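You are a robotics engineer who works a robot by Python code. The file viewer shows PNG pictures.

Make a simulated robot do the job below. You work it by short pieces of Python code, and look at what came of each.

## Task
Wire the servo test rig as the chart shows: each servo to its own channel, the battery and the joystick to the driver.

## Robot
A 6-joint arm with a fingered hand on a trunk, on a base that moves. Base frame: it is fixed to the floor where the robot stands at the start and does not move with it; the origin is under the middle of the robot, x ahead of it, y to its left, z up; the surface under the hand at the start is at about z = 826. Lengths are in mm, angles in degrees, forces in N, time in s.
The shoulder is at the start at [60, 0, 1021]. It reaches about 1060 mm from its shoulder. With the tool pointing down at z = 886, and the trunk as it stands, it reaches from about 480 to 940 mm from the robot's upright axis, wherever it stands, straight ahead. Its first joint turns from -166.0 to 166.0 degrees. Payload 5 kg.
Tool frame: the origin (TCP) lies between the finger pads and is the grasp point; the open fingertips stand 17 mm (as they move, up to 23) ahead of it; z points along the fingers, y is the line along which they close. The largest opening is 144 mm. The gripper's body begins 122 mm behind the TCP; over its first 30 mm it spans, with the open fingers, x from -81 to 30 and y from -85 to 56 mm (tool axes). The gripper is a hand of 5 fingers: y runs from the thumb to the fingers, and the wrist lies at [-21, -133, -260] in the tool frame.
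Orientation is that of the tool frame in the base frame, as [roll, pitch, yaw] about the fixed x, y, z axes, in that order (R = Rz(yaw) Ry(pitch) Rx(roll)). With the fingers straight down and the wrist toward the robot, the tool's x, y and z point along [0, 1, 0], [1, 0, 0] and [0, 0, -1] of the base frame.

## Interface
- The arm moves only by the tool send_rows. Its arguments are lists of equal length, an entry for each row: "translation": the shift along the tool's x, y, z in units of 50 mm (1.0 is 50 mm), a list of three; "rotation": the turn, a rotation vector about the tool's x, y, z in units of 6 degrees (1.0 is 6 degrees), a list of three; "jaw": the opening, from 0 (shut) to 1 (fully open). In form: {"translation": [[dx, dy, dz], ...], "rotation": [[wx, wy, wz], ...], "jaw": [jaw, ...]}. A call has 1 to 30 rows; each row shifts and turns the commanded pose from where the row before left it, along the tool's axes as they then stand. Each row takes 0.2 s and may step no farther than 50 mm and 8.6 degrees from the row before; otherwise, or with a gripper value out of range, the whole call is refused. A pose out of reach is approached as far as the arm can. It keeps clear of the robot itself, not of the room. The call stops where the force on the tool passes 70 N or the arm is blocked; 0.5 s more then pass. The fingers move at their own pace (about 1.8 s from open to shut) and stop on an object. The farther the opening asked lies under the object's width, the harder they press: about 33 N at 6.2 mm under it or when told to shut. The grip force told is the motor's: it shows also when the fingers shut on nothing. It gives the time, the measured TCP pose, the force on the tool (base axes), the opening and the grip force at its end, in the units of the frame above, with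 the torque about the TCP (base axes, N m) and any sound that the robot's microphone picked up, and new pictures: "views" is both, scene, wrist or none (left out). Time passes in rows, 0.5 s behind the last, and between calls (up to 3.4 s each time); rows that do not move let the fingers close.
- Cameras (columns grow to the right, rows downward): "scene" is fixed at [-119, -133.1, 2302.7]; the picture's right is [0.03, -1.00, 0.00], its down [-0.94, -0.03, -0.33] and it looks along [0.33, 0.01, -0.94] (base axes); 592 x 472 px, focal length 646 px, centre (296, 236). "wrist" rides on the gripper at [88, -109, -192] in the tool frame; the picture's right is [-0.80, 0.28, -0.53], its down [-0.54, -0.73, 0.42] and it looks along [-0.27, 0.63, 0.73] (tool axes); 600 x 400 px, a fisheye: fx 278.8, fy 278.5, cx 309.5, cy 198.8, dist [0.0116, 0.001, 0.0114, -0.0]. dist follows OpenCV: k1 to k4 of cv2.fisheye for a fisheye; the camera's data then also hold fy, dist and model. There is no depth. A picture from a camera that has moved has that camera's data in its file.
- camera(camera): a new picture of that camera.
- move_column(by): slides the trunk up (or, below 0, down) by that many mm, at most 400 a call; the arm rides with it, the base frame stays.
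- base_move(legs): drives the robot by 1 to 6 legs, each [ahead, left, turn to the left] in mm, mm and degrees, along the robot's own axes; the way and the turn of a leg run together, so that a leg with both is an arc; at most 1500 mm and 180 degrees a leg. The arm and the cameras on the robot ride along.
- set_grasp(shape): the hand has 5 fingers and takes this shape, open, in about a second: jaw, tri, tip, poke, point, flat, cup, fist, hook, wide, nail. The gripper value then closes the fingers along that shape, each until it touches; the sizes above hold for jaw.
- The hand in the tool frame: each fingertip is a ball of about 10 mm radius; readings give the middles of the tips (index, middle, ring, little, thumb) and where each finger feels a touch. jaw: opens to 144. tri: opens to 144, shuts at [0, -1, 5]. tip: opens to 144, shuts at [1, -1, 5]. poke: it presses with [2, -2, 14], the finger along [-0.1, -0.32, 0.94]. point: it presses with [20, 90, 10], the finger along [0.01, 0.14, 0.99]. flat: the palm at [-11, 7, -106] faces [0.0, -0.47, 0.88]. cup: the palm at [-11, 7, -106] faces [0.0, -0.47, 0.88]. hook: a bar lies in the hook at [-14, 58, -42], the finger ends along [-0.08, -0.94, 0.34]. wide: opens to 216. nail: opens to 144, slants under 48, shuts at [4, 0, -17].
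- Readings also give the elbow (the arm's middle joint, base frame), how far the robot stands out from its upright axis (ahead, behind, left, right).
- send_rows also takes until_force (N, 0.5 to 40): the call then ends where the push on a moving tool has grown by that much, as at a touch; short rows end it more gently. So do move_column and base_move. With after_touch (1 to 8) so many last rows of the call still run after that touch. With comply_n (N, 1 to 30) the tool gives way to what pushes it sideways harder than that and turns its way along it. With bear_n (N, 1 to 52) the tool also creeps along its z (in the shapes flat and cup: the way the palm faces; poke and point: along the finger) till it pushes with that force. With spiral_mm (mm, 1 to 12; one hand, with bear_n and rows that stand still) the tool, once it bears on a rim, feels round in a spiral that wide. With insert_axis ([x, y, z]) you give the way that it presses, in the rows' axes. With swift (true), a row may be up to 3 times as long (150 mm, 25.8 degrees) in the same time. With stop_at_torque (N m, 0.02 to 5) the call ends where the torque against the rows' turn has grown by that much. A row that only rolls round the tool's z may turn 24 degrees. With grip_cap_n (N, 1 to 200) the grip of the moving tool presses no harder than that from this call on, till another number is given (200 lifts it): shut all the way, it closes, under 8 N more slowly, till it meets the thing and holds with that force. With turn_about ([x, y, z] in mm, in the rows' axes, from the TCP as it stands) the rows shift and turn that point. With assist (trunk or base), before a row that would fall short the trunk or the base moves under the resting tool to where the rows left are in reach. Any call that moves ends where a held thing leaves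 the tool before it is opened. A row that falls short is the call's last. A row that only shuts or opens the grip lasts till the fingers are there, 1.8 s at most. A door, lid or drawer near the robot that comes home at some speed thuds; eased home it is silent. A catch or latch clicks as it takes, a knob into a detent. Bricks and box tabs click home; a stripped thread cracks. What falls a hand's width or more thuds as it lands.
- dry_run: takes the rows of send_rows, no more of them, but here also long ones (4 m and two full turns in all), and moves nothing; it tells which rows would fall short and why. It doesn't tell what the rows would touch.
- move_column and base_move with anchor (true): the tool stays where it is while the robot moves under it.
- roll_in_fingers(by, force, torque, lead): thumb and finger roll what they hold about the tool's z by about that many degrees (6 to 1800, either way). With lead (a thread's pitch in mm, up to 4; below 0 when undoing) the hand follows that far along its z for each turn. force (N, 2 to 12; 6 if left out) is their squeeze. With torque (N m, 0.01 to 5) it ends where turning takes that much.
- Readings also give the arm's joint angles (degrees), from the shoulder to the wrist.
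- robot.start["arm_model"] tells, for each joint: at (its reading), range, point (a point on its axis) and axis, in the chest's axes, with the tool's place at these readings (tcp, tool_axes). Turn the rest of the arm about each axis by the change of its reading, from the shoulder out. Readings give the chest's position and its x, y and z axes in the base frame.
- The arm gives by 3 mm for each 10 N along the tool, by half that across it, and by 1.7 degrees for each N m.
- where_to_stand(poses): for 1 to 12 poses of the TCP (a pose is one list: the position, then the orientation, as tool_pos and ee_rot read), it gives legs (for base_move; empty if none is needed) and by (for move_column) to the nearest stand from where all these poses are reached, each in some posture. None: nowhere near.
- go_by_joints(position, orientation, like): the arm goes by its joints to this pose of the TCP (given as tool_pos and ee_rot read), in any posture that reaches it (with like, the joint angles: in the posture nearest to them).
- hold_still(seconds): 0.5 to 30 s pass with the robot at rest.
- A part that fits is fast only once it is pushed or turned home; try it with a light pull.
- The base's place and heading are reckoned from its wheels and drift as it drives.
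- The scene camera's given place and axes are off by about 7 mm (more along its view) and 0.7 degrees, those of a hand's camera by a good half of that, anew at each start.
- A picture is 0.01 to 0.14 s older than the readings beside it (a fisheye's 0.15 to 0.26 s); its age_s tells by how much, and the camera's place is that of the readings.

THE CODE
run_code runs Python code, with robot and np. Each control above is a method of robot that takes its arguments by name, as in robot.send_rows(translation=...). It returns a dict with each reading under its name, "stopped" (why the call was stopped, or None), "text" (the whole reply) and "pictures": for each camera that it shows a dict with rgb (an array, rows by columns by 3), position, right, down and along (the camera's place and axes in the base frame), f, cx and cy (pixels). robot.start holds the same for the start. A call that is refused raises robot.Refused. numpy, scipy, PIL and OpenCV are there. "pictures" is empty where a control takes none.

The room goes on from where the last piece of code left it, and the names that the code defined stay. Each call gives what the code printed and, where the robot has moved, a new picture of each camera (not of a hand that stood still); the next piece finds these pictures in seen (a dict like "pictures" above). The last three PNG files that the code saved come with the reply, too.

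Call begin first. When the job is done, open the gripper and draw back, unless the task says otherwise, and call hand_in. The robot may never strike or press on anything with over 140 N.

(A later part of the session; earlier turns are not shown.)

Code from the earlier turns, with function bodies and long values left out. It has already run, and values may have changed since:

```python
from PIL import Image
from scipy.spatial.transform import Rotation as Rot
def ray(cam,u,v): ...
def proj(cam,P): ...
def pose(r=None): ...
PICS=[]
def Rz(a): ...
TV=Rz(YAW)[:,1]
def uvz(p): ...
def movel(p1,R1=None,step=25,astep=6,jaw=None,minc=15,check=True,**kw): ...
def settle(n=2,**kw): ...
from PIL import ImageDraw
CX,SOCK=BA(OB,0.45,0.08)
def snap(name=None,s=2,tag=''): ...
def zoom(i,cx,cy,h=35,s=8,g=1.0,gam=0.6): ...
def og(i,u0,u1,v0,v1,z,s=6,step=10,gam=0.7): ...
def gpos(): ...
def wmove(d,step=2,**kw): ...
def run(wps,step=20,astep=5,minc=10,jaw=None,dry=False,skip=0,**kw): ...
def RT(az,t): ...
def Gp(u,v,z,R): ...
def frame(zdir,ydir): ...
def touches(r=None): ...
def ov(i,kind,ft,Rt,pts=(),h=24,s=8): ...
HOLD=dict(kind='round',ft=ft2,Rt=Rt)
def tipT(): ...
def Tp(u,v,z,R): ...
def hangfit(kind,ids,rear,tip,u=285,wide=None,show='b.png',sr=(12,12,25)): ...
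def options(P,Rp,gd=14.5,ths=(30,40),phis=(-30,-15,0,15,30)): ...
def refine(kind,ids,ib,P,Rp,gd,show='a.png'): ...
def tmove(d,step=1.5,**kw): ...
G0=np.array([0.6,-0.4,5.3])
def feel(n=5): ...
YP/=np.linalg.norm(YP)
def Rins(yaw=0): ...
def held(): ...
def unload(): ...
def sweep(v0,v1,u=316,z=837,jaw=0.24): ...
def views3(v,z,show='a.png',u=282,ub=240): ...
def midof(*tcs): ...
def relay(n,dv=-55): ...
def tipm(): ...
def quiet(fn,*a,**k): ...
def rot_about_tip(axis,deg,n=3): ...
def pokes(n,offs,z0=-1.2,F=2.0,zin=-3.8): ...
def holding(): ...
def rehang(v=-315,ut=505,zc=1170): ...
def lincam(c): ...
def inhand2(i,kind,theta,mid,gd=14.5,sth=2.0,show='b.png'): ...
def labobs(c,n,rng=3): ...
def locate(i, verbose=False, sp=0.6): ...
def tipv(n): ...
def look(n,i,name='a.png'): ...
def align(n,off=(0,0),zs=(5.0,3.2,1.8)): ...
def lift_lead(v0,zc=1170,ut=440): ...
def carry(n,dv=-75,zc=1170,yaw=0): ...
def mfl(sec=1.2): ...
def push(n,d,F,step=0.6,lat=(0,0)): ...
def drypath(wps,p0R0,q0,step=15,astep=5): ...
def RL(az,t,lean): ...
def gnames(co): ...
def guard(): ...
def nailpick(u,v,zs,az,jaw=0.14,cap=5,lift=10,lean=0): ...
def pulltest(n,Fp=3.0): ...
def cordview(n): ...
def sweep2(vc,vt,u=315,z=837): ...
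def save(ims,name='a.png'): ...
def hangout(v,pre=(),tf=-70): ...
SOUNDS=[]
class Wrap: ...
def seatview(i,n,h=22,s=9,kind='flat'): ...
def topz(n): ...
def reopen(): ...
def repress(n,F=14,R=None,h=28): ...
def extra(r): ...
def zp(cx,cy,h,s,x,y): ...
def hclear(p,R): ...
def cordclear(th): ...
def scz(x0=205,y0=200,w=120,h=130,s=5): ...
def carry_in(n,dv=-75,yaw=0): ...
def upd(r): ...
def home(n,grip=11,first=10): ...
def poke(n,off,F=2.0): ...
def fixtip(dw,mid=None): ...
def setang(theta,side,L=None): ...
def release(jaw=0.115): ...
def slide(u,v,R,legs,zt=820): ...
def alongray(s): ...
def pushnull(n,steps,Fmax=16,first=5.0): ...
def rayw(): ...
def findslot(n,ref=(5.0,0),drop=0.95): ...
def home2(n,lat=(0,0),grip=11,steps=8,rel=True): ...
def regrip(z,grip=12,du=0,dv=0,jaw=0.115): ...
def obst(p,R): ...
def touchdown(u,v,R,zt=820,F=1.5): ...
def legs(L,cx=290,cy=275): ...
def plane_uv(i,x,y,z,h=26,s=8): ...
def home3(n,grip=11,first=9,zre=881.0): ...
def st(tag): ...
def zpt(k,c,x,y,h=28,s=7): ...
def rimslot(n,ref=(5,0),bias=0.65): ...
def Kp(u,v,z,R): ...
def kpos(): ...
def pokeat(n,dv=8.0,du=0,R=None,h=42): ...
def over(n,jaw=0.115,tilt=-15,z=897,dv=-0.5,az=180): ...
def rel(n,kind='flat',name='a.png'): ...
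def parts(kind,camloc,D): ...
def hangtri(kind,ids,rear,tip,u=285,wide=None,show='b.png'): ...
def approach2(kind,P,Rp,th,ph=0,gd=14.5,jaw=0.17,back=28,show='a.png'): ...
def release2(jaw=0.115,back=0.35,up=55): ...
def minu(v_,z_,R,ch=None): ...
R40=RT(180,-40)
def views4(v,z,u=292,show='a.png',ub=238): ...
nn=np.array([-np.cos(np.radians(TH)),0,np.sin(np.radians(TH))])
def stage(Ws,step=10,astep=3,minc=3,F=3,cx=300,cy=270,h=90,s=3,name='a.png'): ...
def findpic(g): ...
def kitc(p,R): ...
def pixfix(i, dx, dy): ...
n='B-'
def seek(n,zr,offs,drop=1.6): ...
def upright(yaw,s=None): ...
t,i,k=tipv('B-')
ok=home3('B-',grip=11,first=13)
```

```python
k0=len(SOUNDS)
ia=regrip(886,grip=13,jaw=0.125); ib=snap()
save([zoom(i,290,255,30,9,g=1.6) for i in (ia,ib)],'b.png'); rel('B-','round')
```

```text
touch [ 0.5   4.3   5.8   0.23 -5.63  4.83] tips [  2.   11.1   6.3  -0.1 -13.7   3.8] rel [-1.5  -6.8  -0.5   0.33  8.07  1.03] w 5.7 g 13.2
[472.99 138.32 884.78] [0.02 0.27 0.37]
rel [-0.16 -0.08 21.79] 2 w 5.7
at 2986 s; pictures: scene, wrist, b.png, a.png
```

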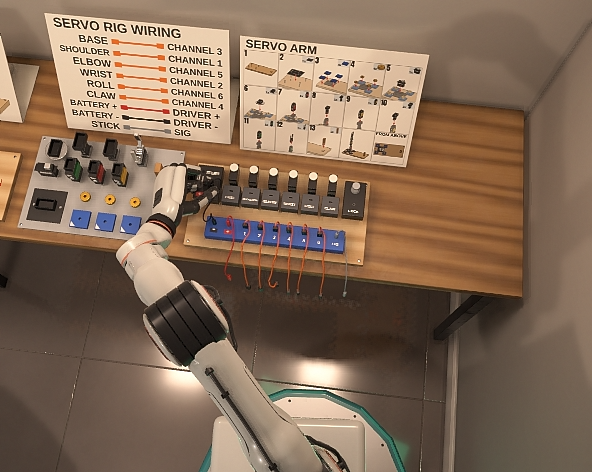

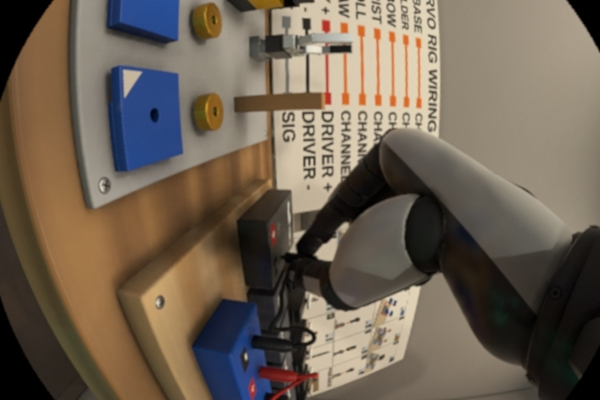

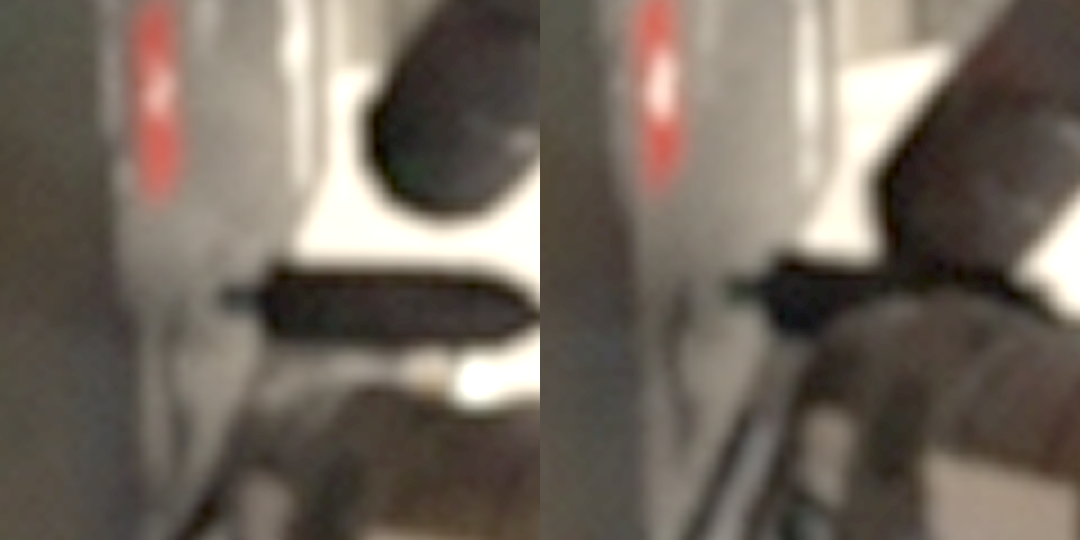

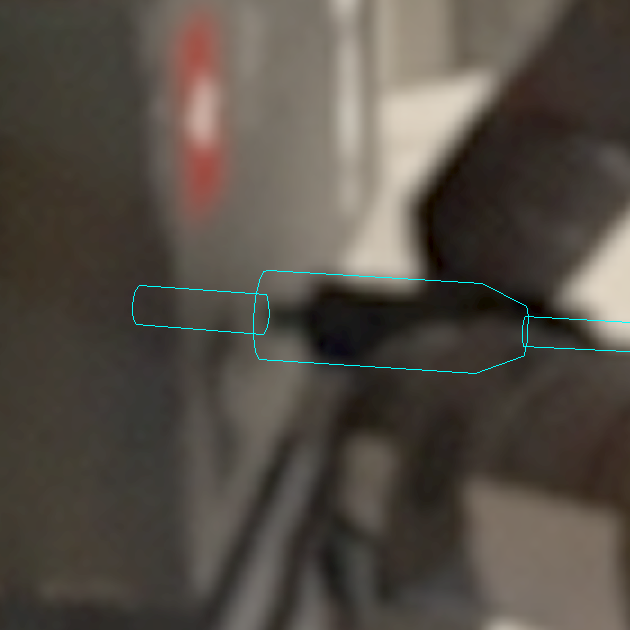

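```python
r=wmove([0,0,-9.5],step=1.2,until_force=17); st('push'); rel('B-','round')
```

```text
push [472.55 139.99 880.19] [-2.33  0.78 10.04] [-0.3, 4.3, 6.4] [-3.3, -4.1, 5.7] []
rel [ 0.46  1.35 17.78] 3 w 5.6
at 2988 s; pictures: scene, wrist, a.png
```

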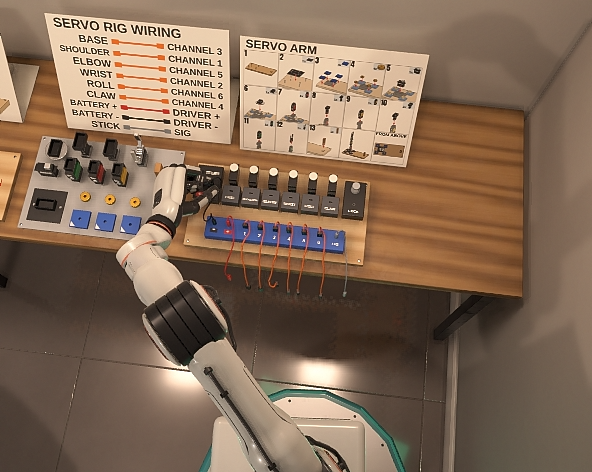

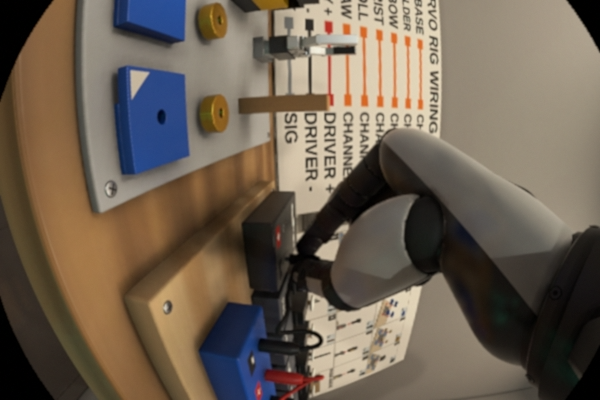

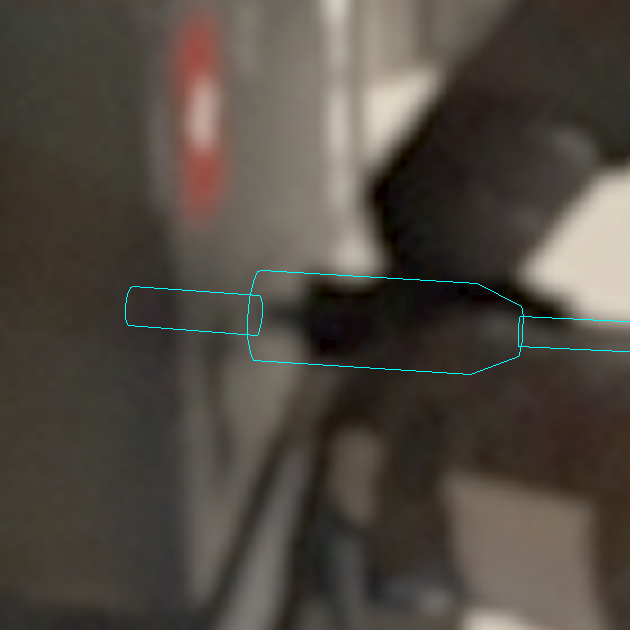

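```python
r=wmove([-0.8,0,-4.5],step=1.5,until_force=8); st('push'); rel('B-','round')
```

```text
>> heard: snap
push [472.4  139.46 876.5 ] [-1.43  0.42 10.17] [-0.7, 4.2, 6.1] [-2.8, -5.5, 5.4] [(2989.4, 'heard: snap')]
rel [-0.11  1.48 13.05] 3 w 5.6
at 2990 s; pictures: scene, wrist, a.png
```

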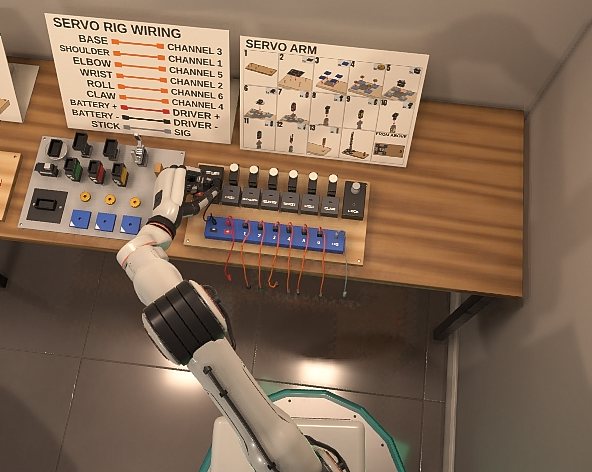

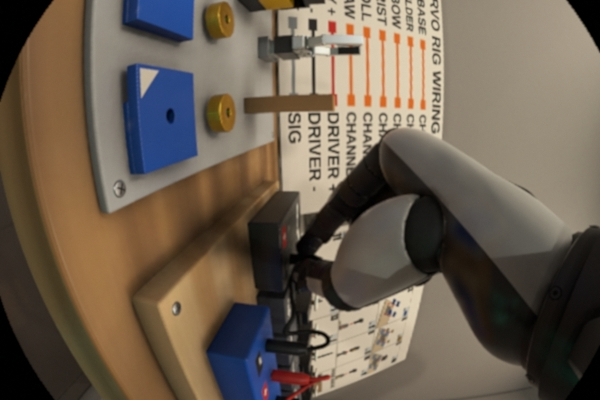

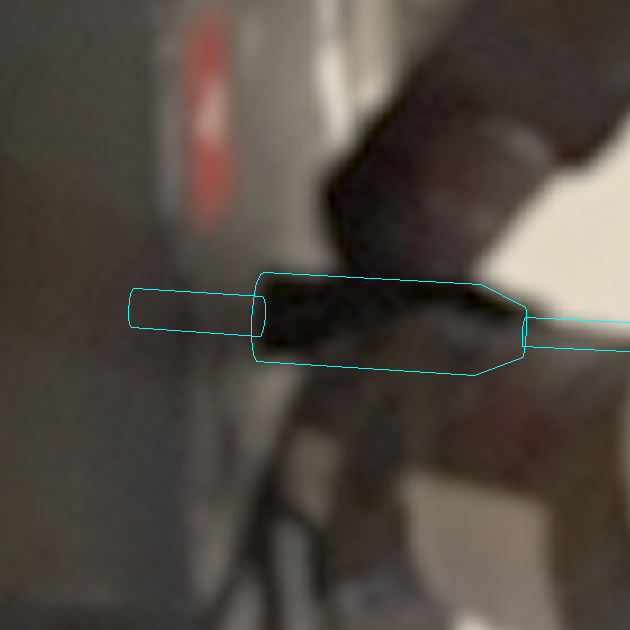

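```python
ok=release2(jaw=0.125); print(ok,SOUNDS[k0:])
if ok:
    run([Gp(460,140,985,Rz(-30)@RT(180,-42)),Gp(470,150,985,RT(180,-25))],minc=3,astep=4); settle(2); i=snap(); save([og(i,360,520,40,220,864,5)],'a.png')
```

```text
True [(2989.4, 'heard: snap')]
Traceback (most recent call last):
  File "code365", line 3, in <module>
    run([Gp(460,140,985,Rz(-30)@RT(180,-42)),Gp(470,150,985,RT(180,-25))],minc=3,astep=4); settle(2); i=snap(); save([og(i,360,520,40,220,864,5)],'a.png')
    ~~~^^^^^^^^^^^^^^^^^^^^^^^^^^^^^^^^^^^^^^^^^^^^^^^^^^^^^^^^^^^^^^^^^^^^^^^^^^^^^^^^^^
  File "code37", line 9, in run
    if E.max()>1 or min(v[0] for v in cl.values())<minc or dq>25: raise RuntimeError(f'run: E {E.max():.1f} dq {dq:.0f} {cl} {Q[E.argmax()]}')
                                                                  ^^^^^^^^^^^^^^^^^^^^^^^^^^^^^^^^^^^^^^^^^^^^^^^^^^^^^^^^^^^^^^^^^^^^^^^^^^^^
RuntimeError: run: E 0.0 dq 50 {'table': (101, 1, 0), 'rwall': (482, 21, 18), 'bwall': (315, 14, 18), 'chart': (173, 0, 0), 'rig': (47, 1, 0), 'kit': (60, 0, 0)} [ -13.36   31.49    0.     96.32 -109.56  -36.89   61.9 ]
at 2998 s; pictures: scene, wrist
```

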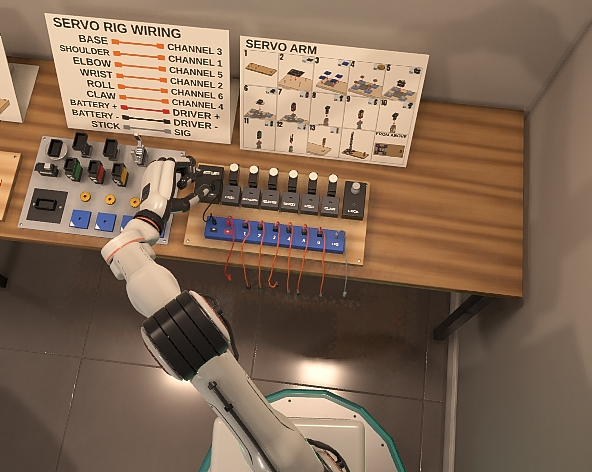

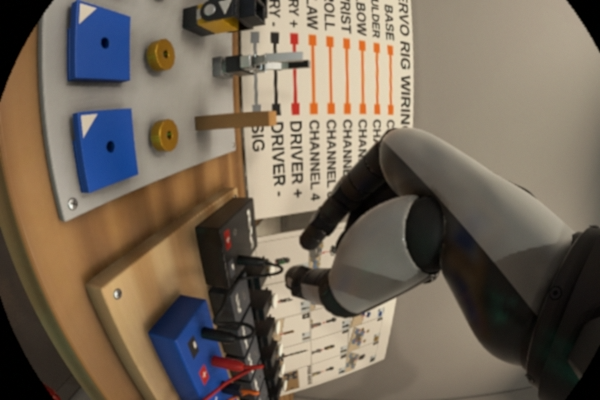

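```python
def back0(v=None):
    g=gpos(); v=g[1] if v is None else v
    run([Gp(g[0],g[1],max(g[2],965),Rz(-30)@RT(180,-52)),Gp(g[0],v,970,RT(183,-50)),Gp(490,v,975,RT(183,-22))],minc=3,astep=4); settle(2); return snap()
i=back0(150); save([og(i,360,520,40,220,864,5)],'b.png')
def godown(v):
    run([Gp(330,v,965,RT(182,-28)),Gp(250,v,900,RT(180,-23)),Gp(238,v,830,RT(180,-27))],minc=8,step=25,jaw=0.17)
godown(155); ids=views4(82,730,u=288)
```

```text
at 3014 s; pictures: scene, wrist, b.png, a.png
```

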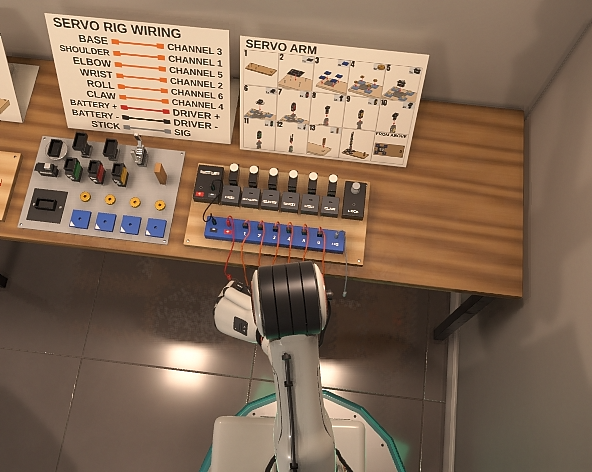

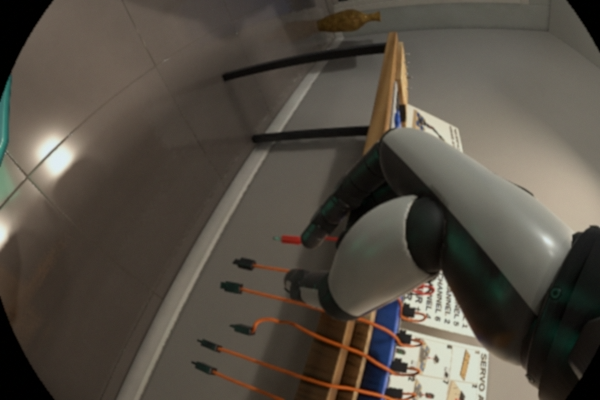

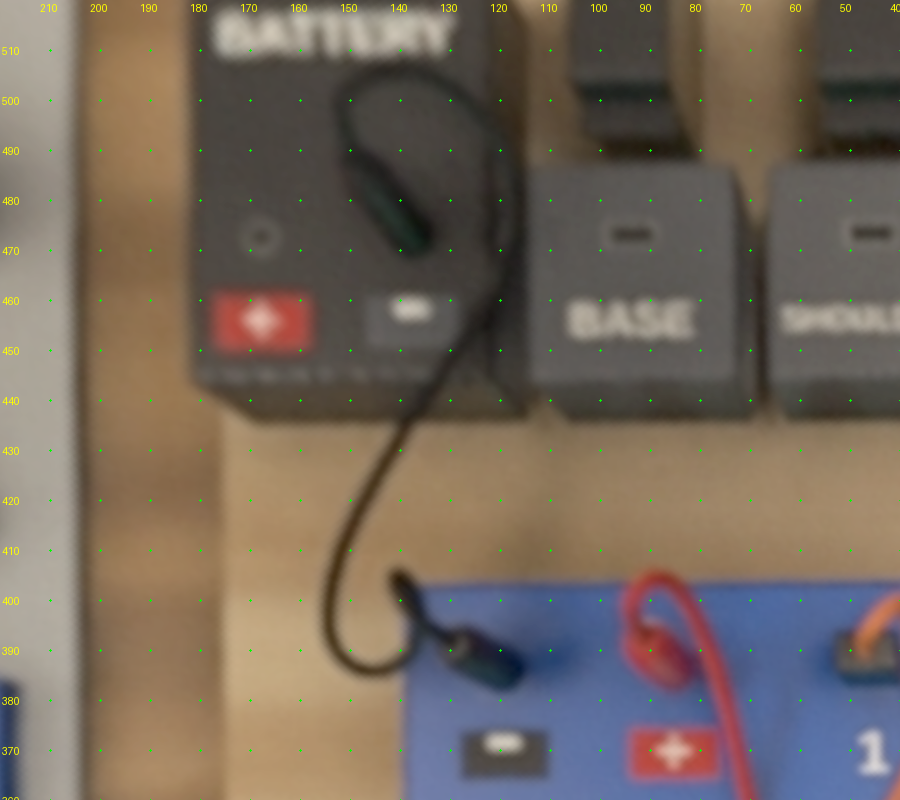

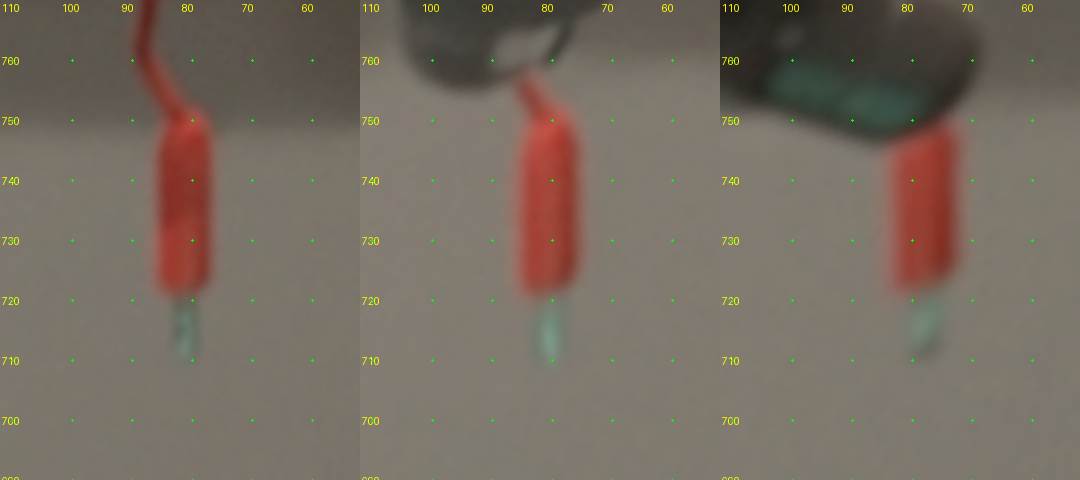

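```python
P,Rp=hangfit('round',ids,[(81,751.5),(80,751.5),None],[(81.3,710),(80.5,709.5),(78,710)],u=288,show='c.png')
Rp=frame(Rp[:,2],TV); TH=48; options(P,Rp,ths=(TH,),phis=(0,))
run([Gp(240,80,770,R40)],minc=5)
ia,ib=approach2('round',P,Rp,TH,gd=15.5,jaw=0.17,show='b.png')
P,Rp,ft,Rt,off=refine('round',ids+[ia],ib,P,Rp,15.5)
```

```text
rear [291.72  81.55 749.53] [0.1, 0.1] tip [294.17  82.47 705.52] [0.3, 0.6, 0.3] len 44.085362928210685
front [293.36  81.86 720.48] axis [-0.1  -0.05 -0.99] wide [-0.19  0.98 -0.03] err 7.9
48 0 z [ 0.67  0.03 -0.74] q [-14.  54. 131.  -8. -71. -38.] e 0 0 (10, 12) (515, 18)
off [0.46 0.44 0.02] None
front [295.49  82.26 719.32] axis [-0.06 -0.04 -1.  ] wide [ 0.17  0.98 -0.05] err 8.3
grip point off [-0.07 -0.4   1.76] axis [ 0.71 -0.09  0.7 ] wide [-0.06  0.98  0.18] err 7.7
at 3020 s; pictures: scene, wrist, c.png, b.png, a.png
```

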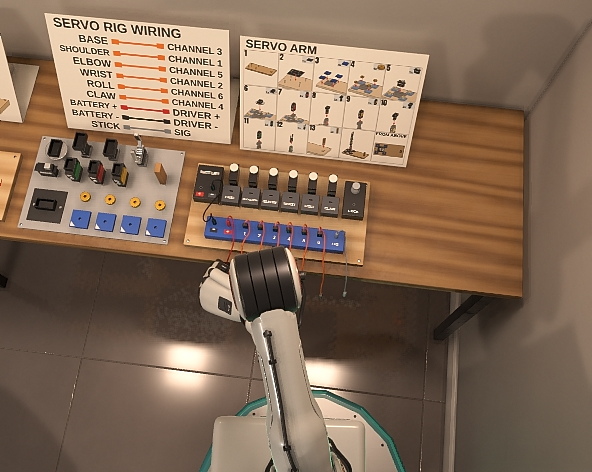

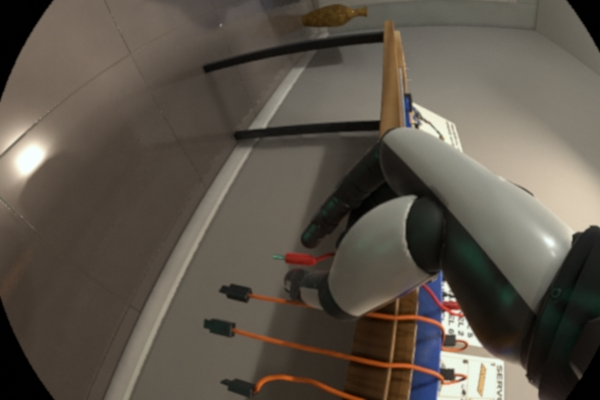

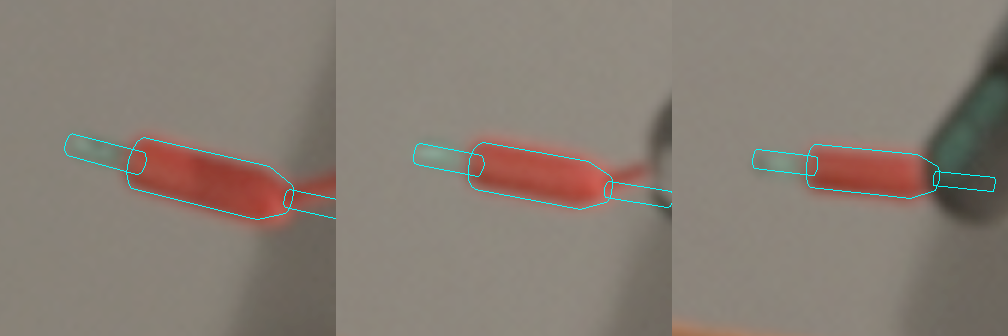

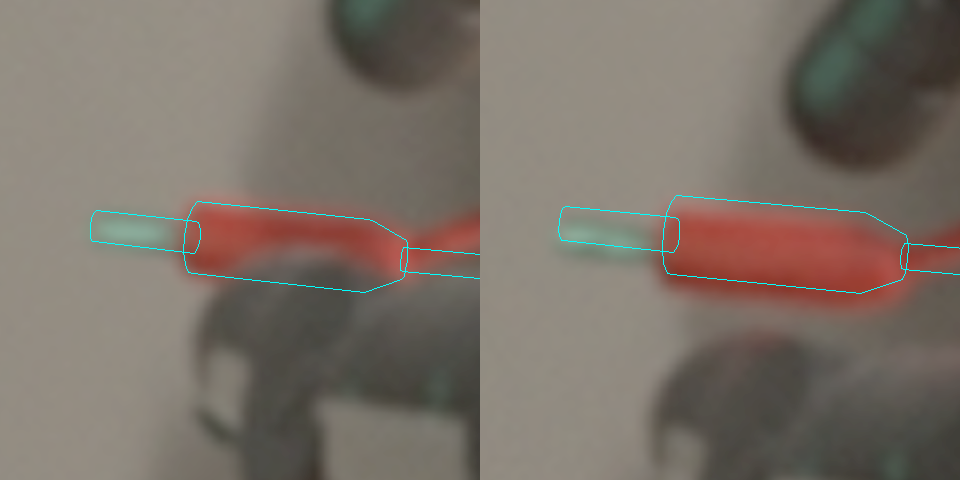

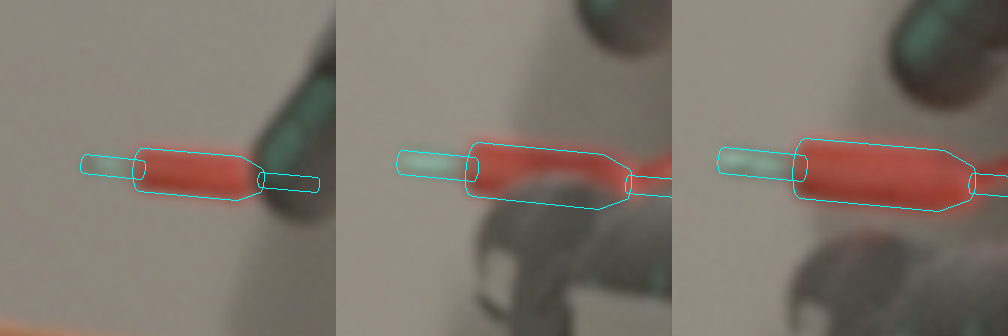

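```python
tmove(off*0.8+nn*0.8); settle(3); ib=snap(); settle(6,jaw=0,grip_cap_n=7); tc=feel(4); i=snap()
print('n off %.1f'%((tc[0].mean(0)-[1,0,4.7])@nn))
inhand2(i,'round',46,midof(tc),gd=15.5,show=None); save([zoom(ib,297,260,26,10),ov(i,'round',HOLD['ft'],HOLD['Rt'],h=26,s=10),zoom(i,297,260,26,10)])
```

```text
touch [-1.05  3.93  7.15 -2.1  -4.83  7.35] tips [  1.9  10.9   5.9  -0.2 -14.7   4.3] rel [-2.95 -6.97  1.25 -1.9   9.88  3.05] w 2.2 g 6.8
n off 3.6
in hand: theta 40.3 side -8.7 gd 17.3 wide [0.11 0.99 0.1 ] tip [17.76 -5.76 29.85] err 26.6
at 3026 s; pictures: scene, wrist, a.png
```

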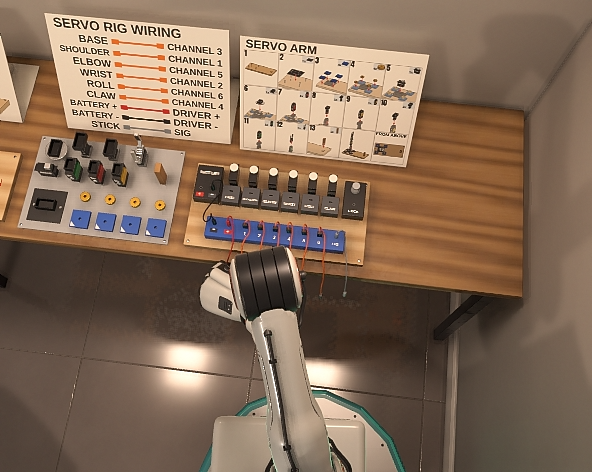

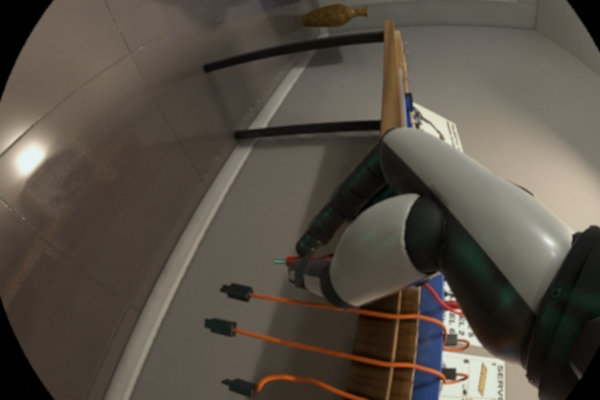

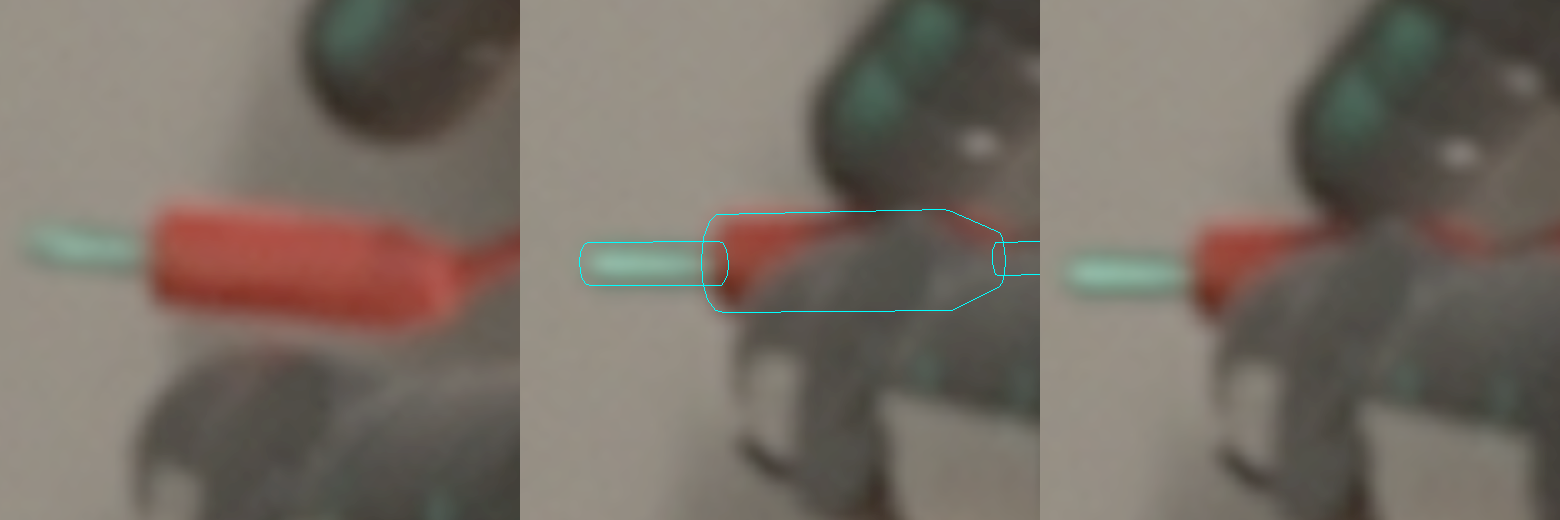

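```python
def retilt(dth,dn=0,jaw=0.16):
    settle(5,jaw=jaw); p,R=pose(); g=p+R@G0; R2=R@Rot.from_rotvec(-np.radians(dth)*YP).as_matrix()
    movel(g+R2@nn*dn-R2@G0,R2,step=2,astep=1.5,check=False); print('tool z',uvz(R[:,2]),uvz(R2[:,2])); settle(8)
def closeon(kind,th,gd):
    ib=snap(); settle(6,jaw=0,grip_cap_n=7); tc=feel(4); i=snap()
    if tc is None: save([zoom(ib,297,260,26,10),zoom(i,297,260,26,10)]); return None,i
    print('n off %.1f'%((tc[0].mean(0)-[1,0,4.7])@nn))
    inhand2(i,kind,th,midof(tc),gd=gd,show=None); save([zoom(ib,297,260,26,10),ov(i,kind,HOLD['ft'],HOLD['Rt'],h=26,s=10),zoom(i,297,260,26,10)]); return tc,i
retilt(6,0.5); tc,i=closeon('round',52,15.5)
```

```text
tool z [ 0.68  0.04 -0.74] [ 0.75  0.04 -0.66]
touch [ 3.03  3.15  4.32  2.3  -6.1   3.07] tips [  2.4  10.1   6.6   0.4 -14.9   3.6] rel [ 0.63 -6.95 -2.28  1.9   8.8  -0.53] w 4.1 g 6.6
n off -1.9
in hand: theta 51.4 side -5.4 gd 17.4 wide [0.07 1.   0.06] tip [26.81 -2.8  21.65] err 39.9
at 3036 s; pictures: scene, wrist, a.png
```

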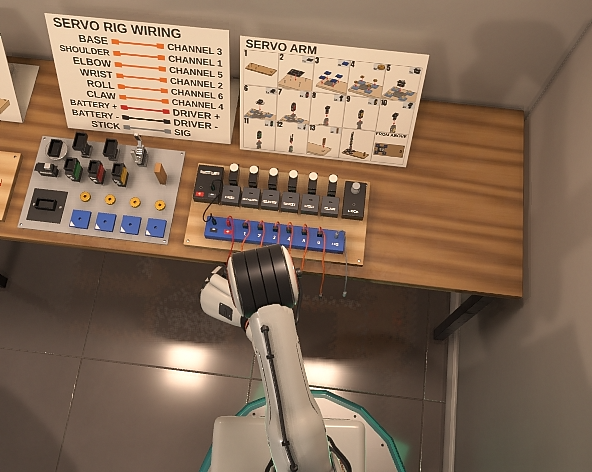

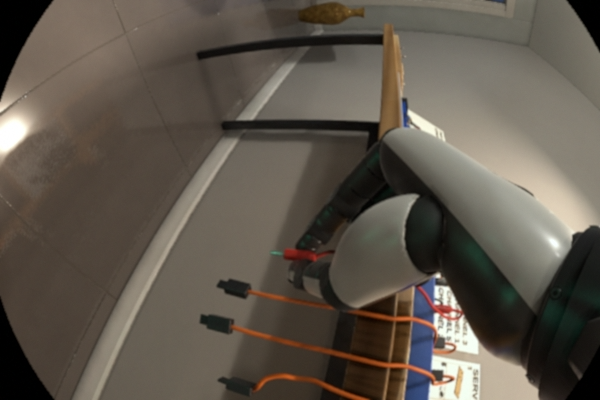

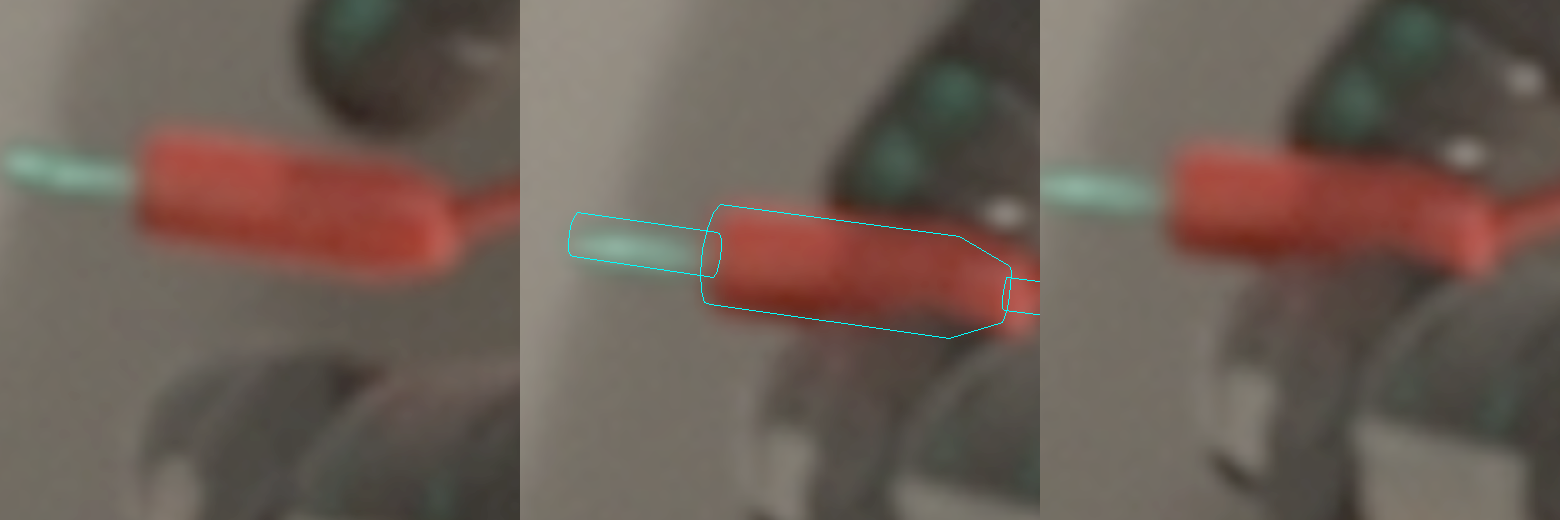

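```python
retilt(-1.5,-1.7); tc,i=closeon('round',51,16)
```

```text
tool z [ 0.75  0.05 -0.66] [ 0.73  0.04 -0.68]
touch [ 1.92  2.8   4.1   1.9  -6.83  3.08] tips [  1.5  10.1   5.5   0.  -15.2   3. ] rel [ 0.42 -7.3  -1.4   1.9   8.38  0.08] w 4.9 g 7.3
n off -1.4
in hand: theta 48.5 side -2.1 gd 16.6 wide [0.04 1.   0.01] tip [24.21 -2.27 23.07] err 27.7
at 3045 s; pictures: scene, wrist, a.png
```

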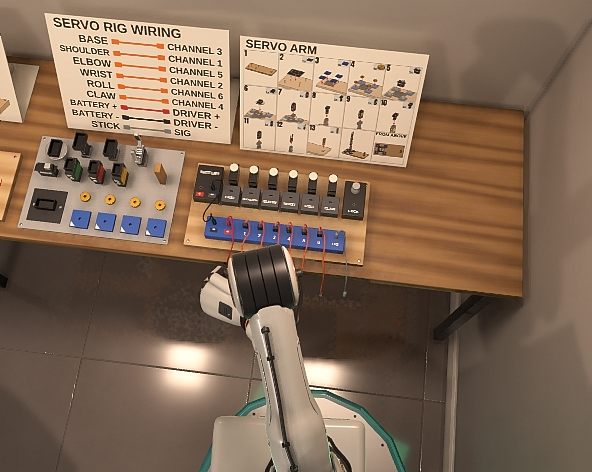

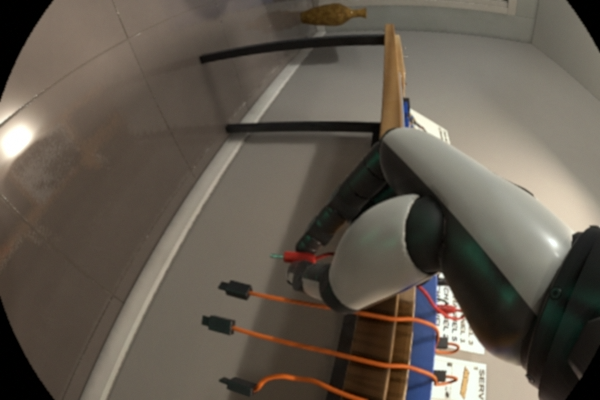

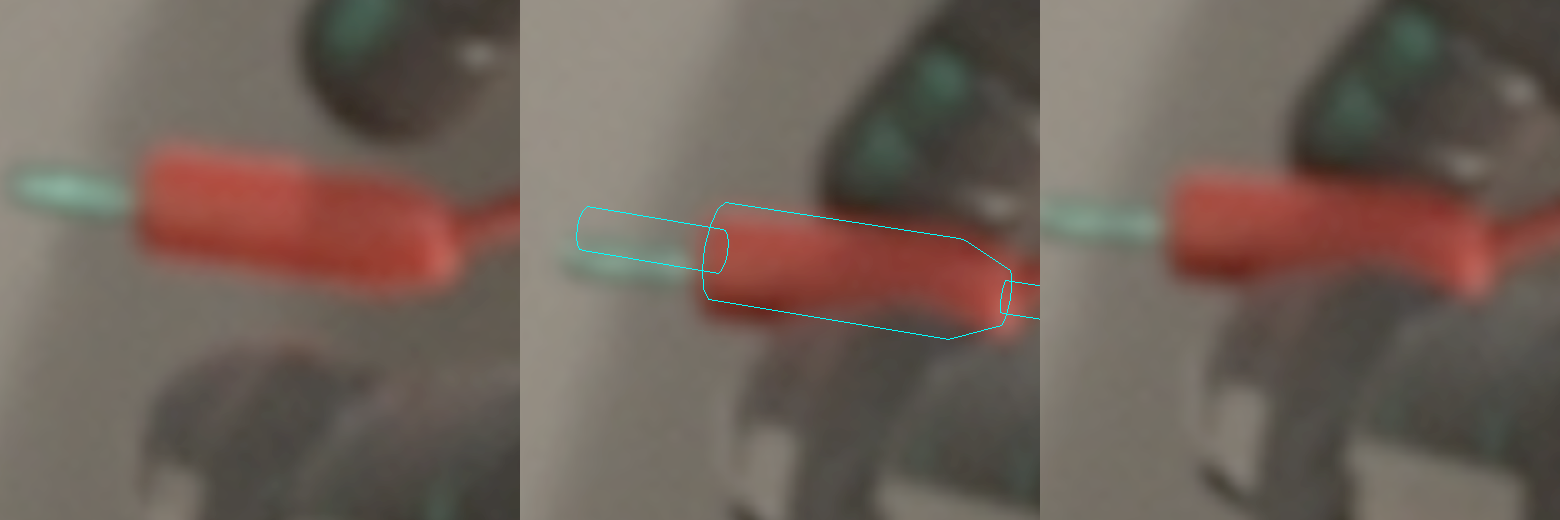

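```python
def tipgrid(i,h=16,s=16,g=1.0):
    c=PICS[i]; p,R=c['pose']; t=p+R@tipT(); px=proj(c,t); cx,cy=int(round(px[0]))+8,int(round(px[1]))
    im=Image.fromarray(zoom(i,cx,cy,h,s,g=g)); d=ImageDraw.Draw(im); tf=lambda a:(np.array(a)-[cx,cy]+h+.5)*s-.5
    for x in range(cx-h,cx+h):
        for y in range(cy-h,cy+h):
            if x%4==0 and y%4==0: a=tf([x,y]); d.ellipse([a[0]-1,a[1]-1,a[0]+1,a[1]+1],fill=(0,255,0))
        if x%4==0: d.text((tf([x,0])[0]-8,2),str(x),fill=(255,255,0))
    for y in range(cy-h,cy+h):
        if y%4==0: d.text((2,tf([0,y])[1]-5),str(y),fill=(255,255,0))
    a=tf(px); d.ellipse([a[0]-4,a[1]-4,a[0]+4,a[1]+4],outline=(255,0,255)); b=tf(proj(c,p+R@HOLD['ft'])); d.ellipse([b[0]-4,b[1]-4,b[0]+4,b[1]+4],outline=(255,0,255)); print('model tip px',px)
    return np.array(im)
def settip(i,px,theta):
    c=PICS[i]; p,R=c['pose']; o=R.T@(c['position']-p); d=R.T@ray(c,*px); mid=HOLD['mid']
    ss=np.arange(200,270,0.05); T=o+ss[:,None]*d; a=T-mid; th=np.degrees(np.arctan2(a[:,0],a[:,2])); t=T[np.argmin(np.abs(th-theta))]
    fixtip(uvz(pose()[1]@(t-tipT())))
save([tipgrid(i)])
```

```text
model tip px [272.07 252.39]
at 3045 s; pictures: a.png
```

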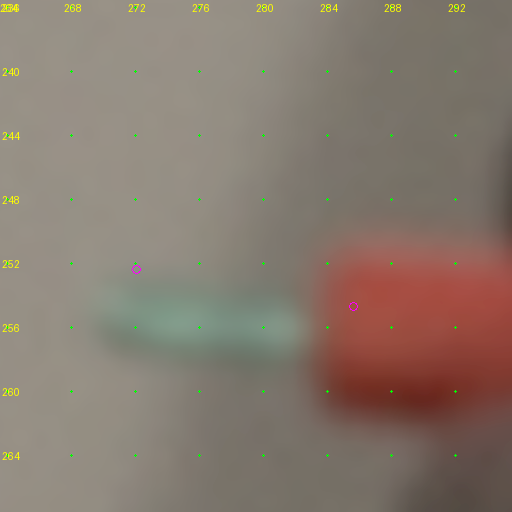

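```python
settip(i,(270.7,255.3),51)
ok=stage([[Gp(280,85,765,RT(180,-46)),Gp(265,90,810,RT(180,-38))],[Gp(262,95,860,RT(180,-32)),Gp(278,105,915,RT(180,-32))],[Gp(320,115,975,RT(180,-35))]],name='b.png')
if ok: ok=stage([[Gp(390,140,1010,RT(180,-46))],[Gp(445,170,995,Rz(-30)@RT(180,-52))],[Tp(473,172,925,Rins(-60))]],h=110,s=3,cx=290,cy=280)
```

```text
theta 51.0 side -6.7 gd 16.9 tip [24.32 -5.48 23.1 ]
[265.  91. 809.] [-0.  -0.7  0.2] None
[278. 105. 917.] [-0.1 -0.1 -0.5] None
[319. 115. 975.] [-0.2  0.2  1. ] None
[ 389.  140. 1010.] [-0.2  0.1  0.4] None
[446. 171. 994.] [ 0.  -0.1  0.4] None
[475. 172. 955.] [ 0.5 -0.3  0.7] None
at 3069 s; pictures: scene, wrist, b.png, a.png
```

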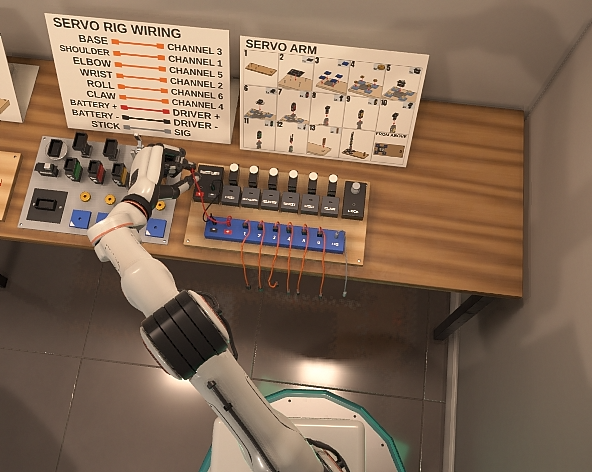

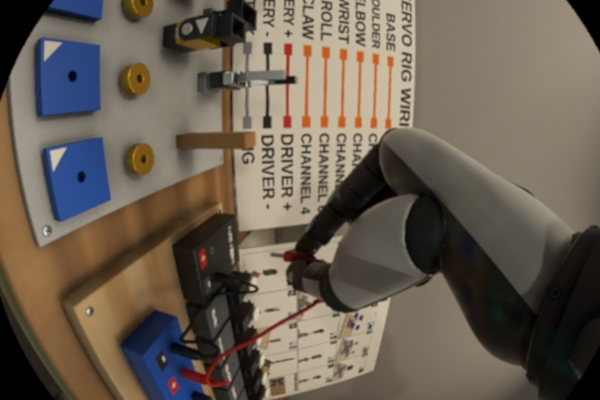

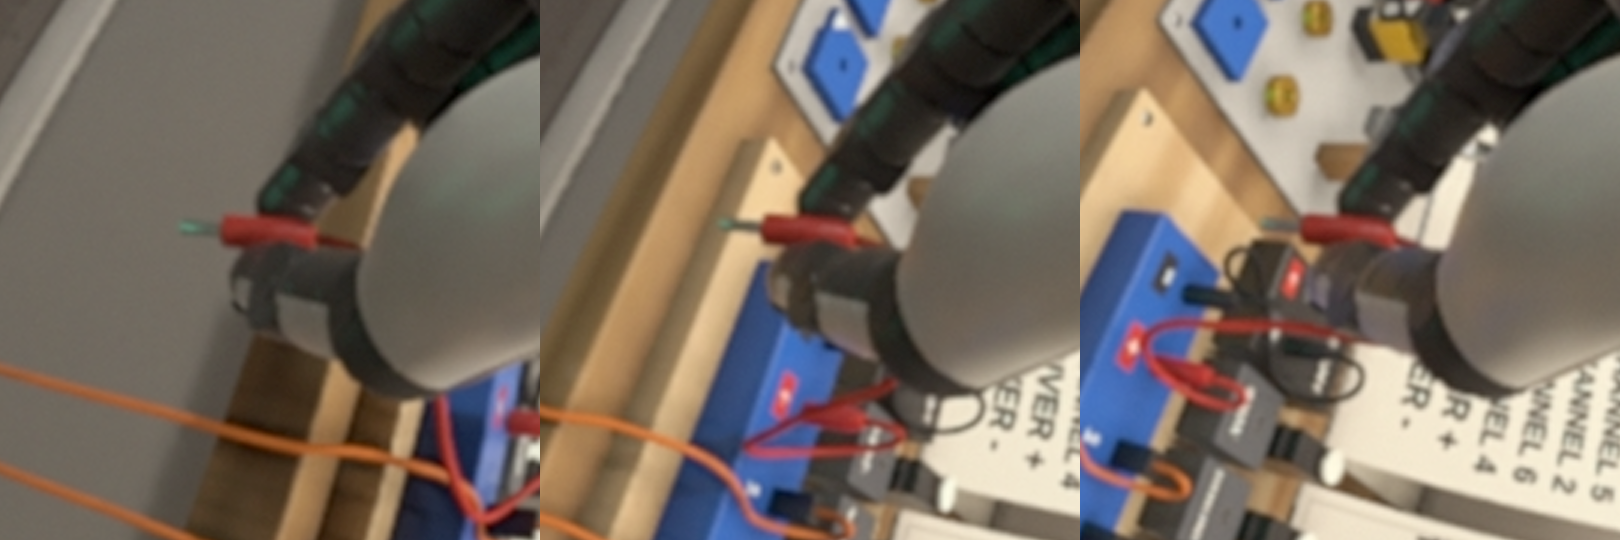

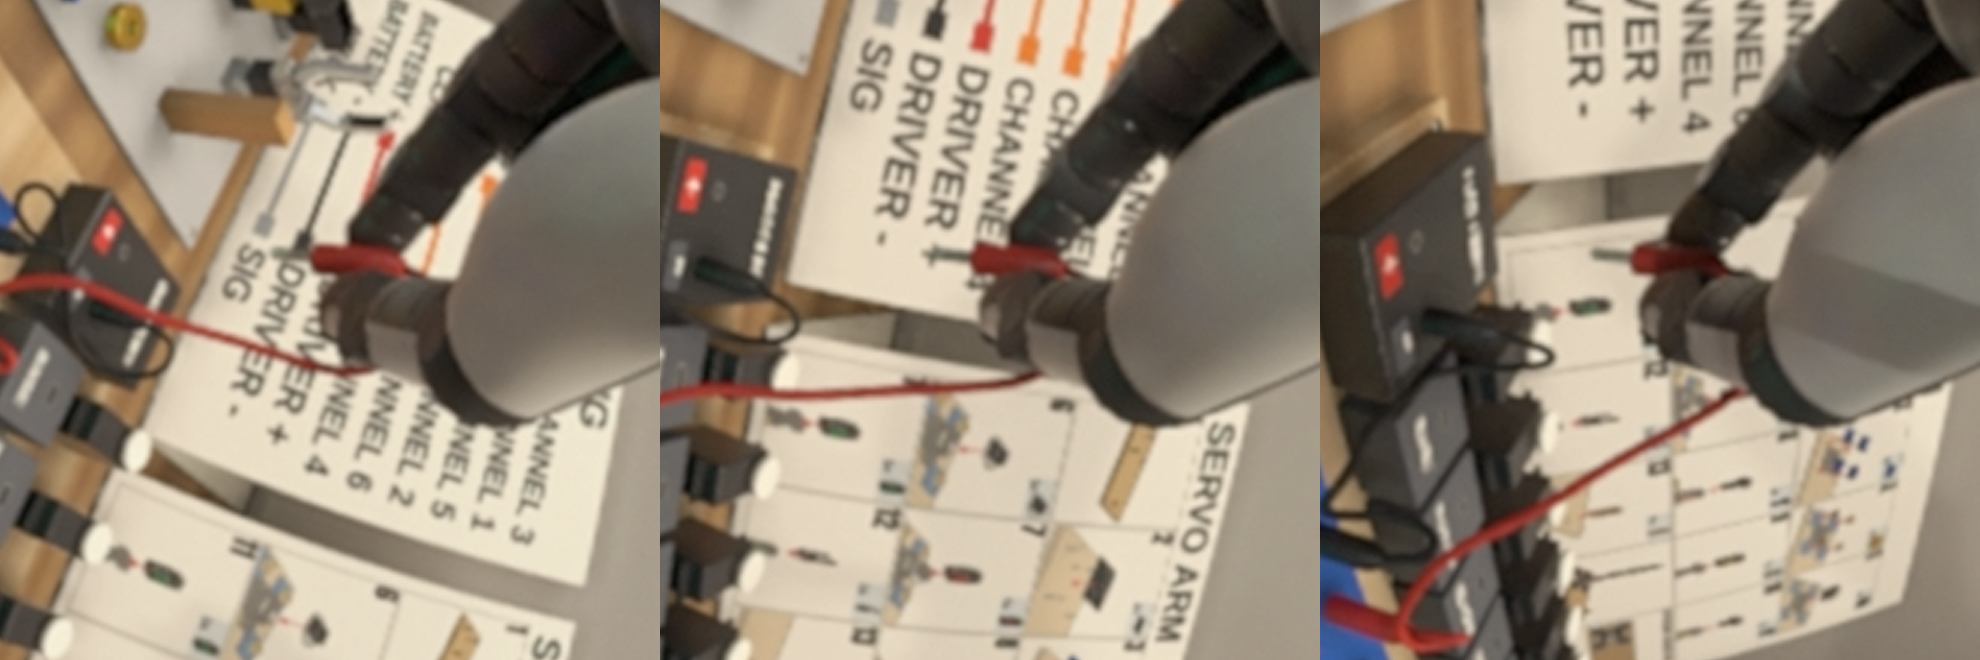

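```python
i0=snap(); n='B+'; s_=SOCK[n]; a_=tipgrid(i0)
ok=stage([[Tp(s_[0],s_[1],s_[2]+9,Rins(-60))]],h=60,s=5,cx=280,cy=255,minc=-20,step=8,name='b.png')
t,i,k=tipv(n); print(t,k); save([a_,tipgrid(i,g=1.5)])
```

```text
model tip px [270.7 255.3]
[475. 168. 903.] [ 0.7 -0.3 -0.7] None
[0.14 0.98 9.61] 3
model tip px [270.7 255.3]
at 3072 s; pictures: scene, wrist, b.png, a.png
```

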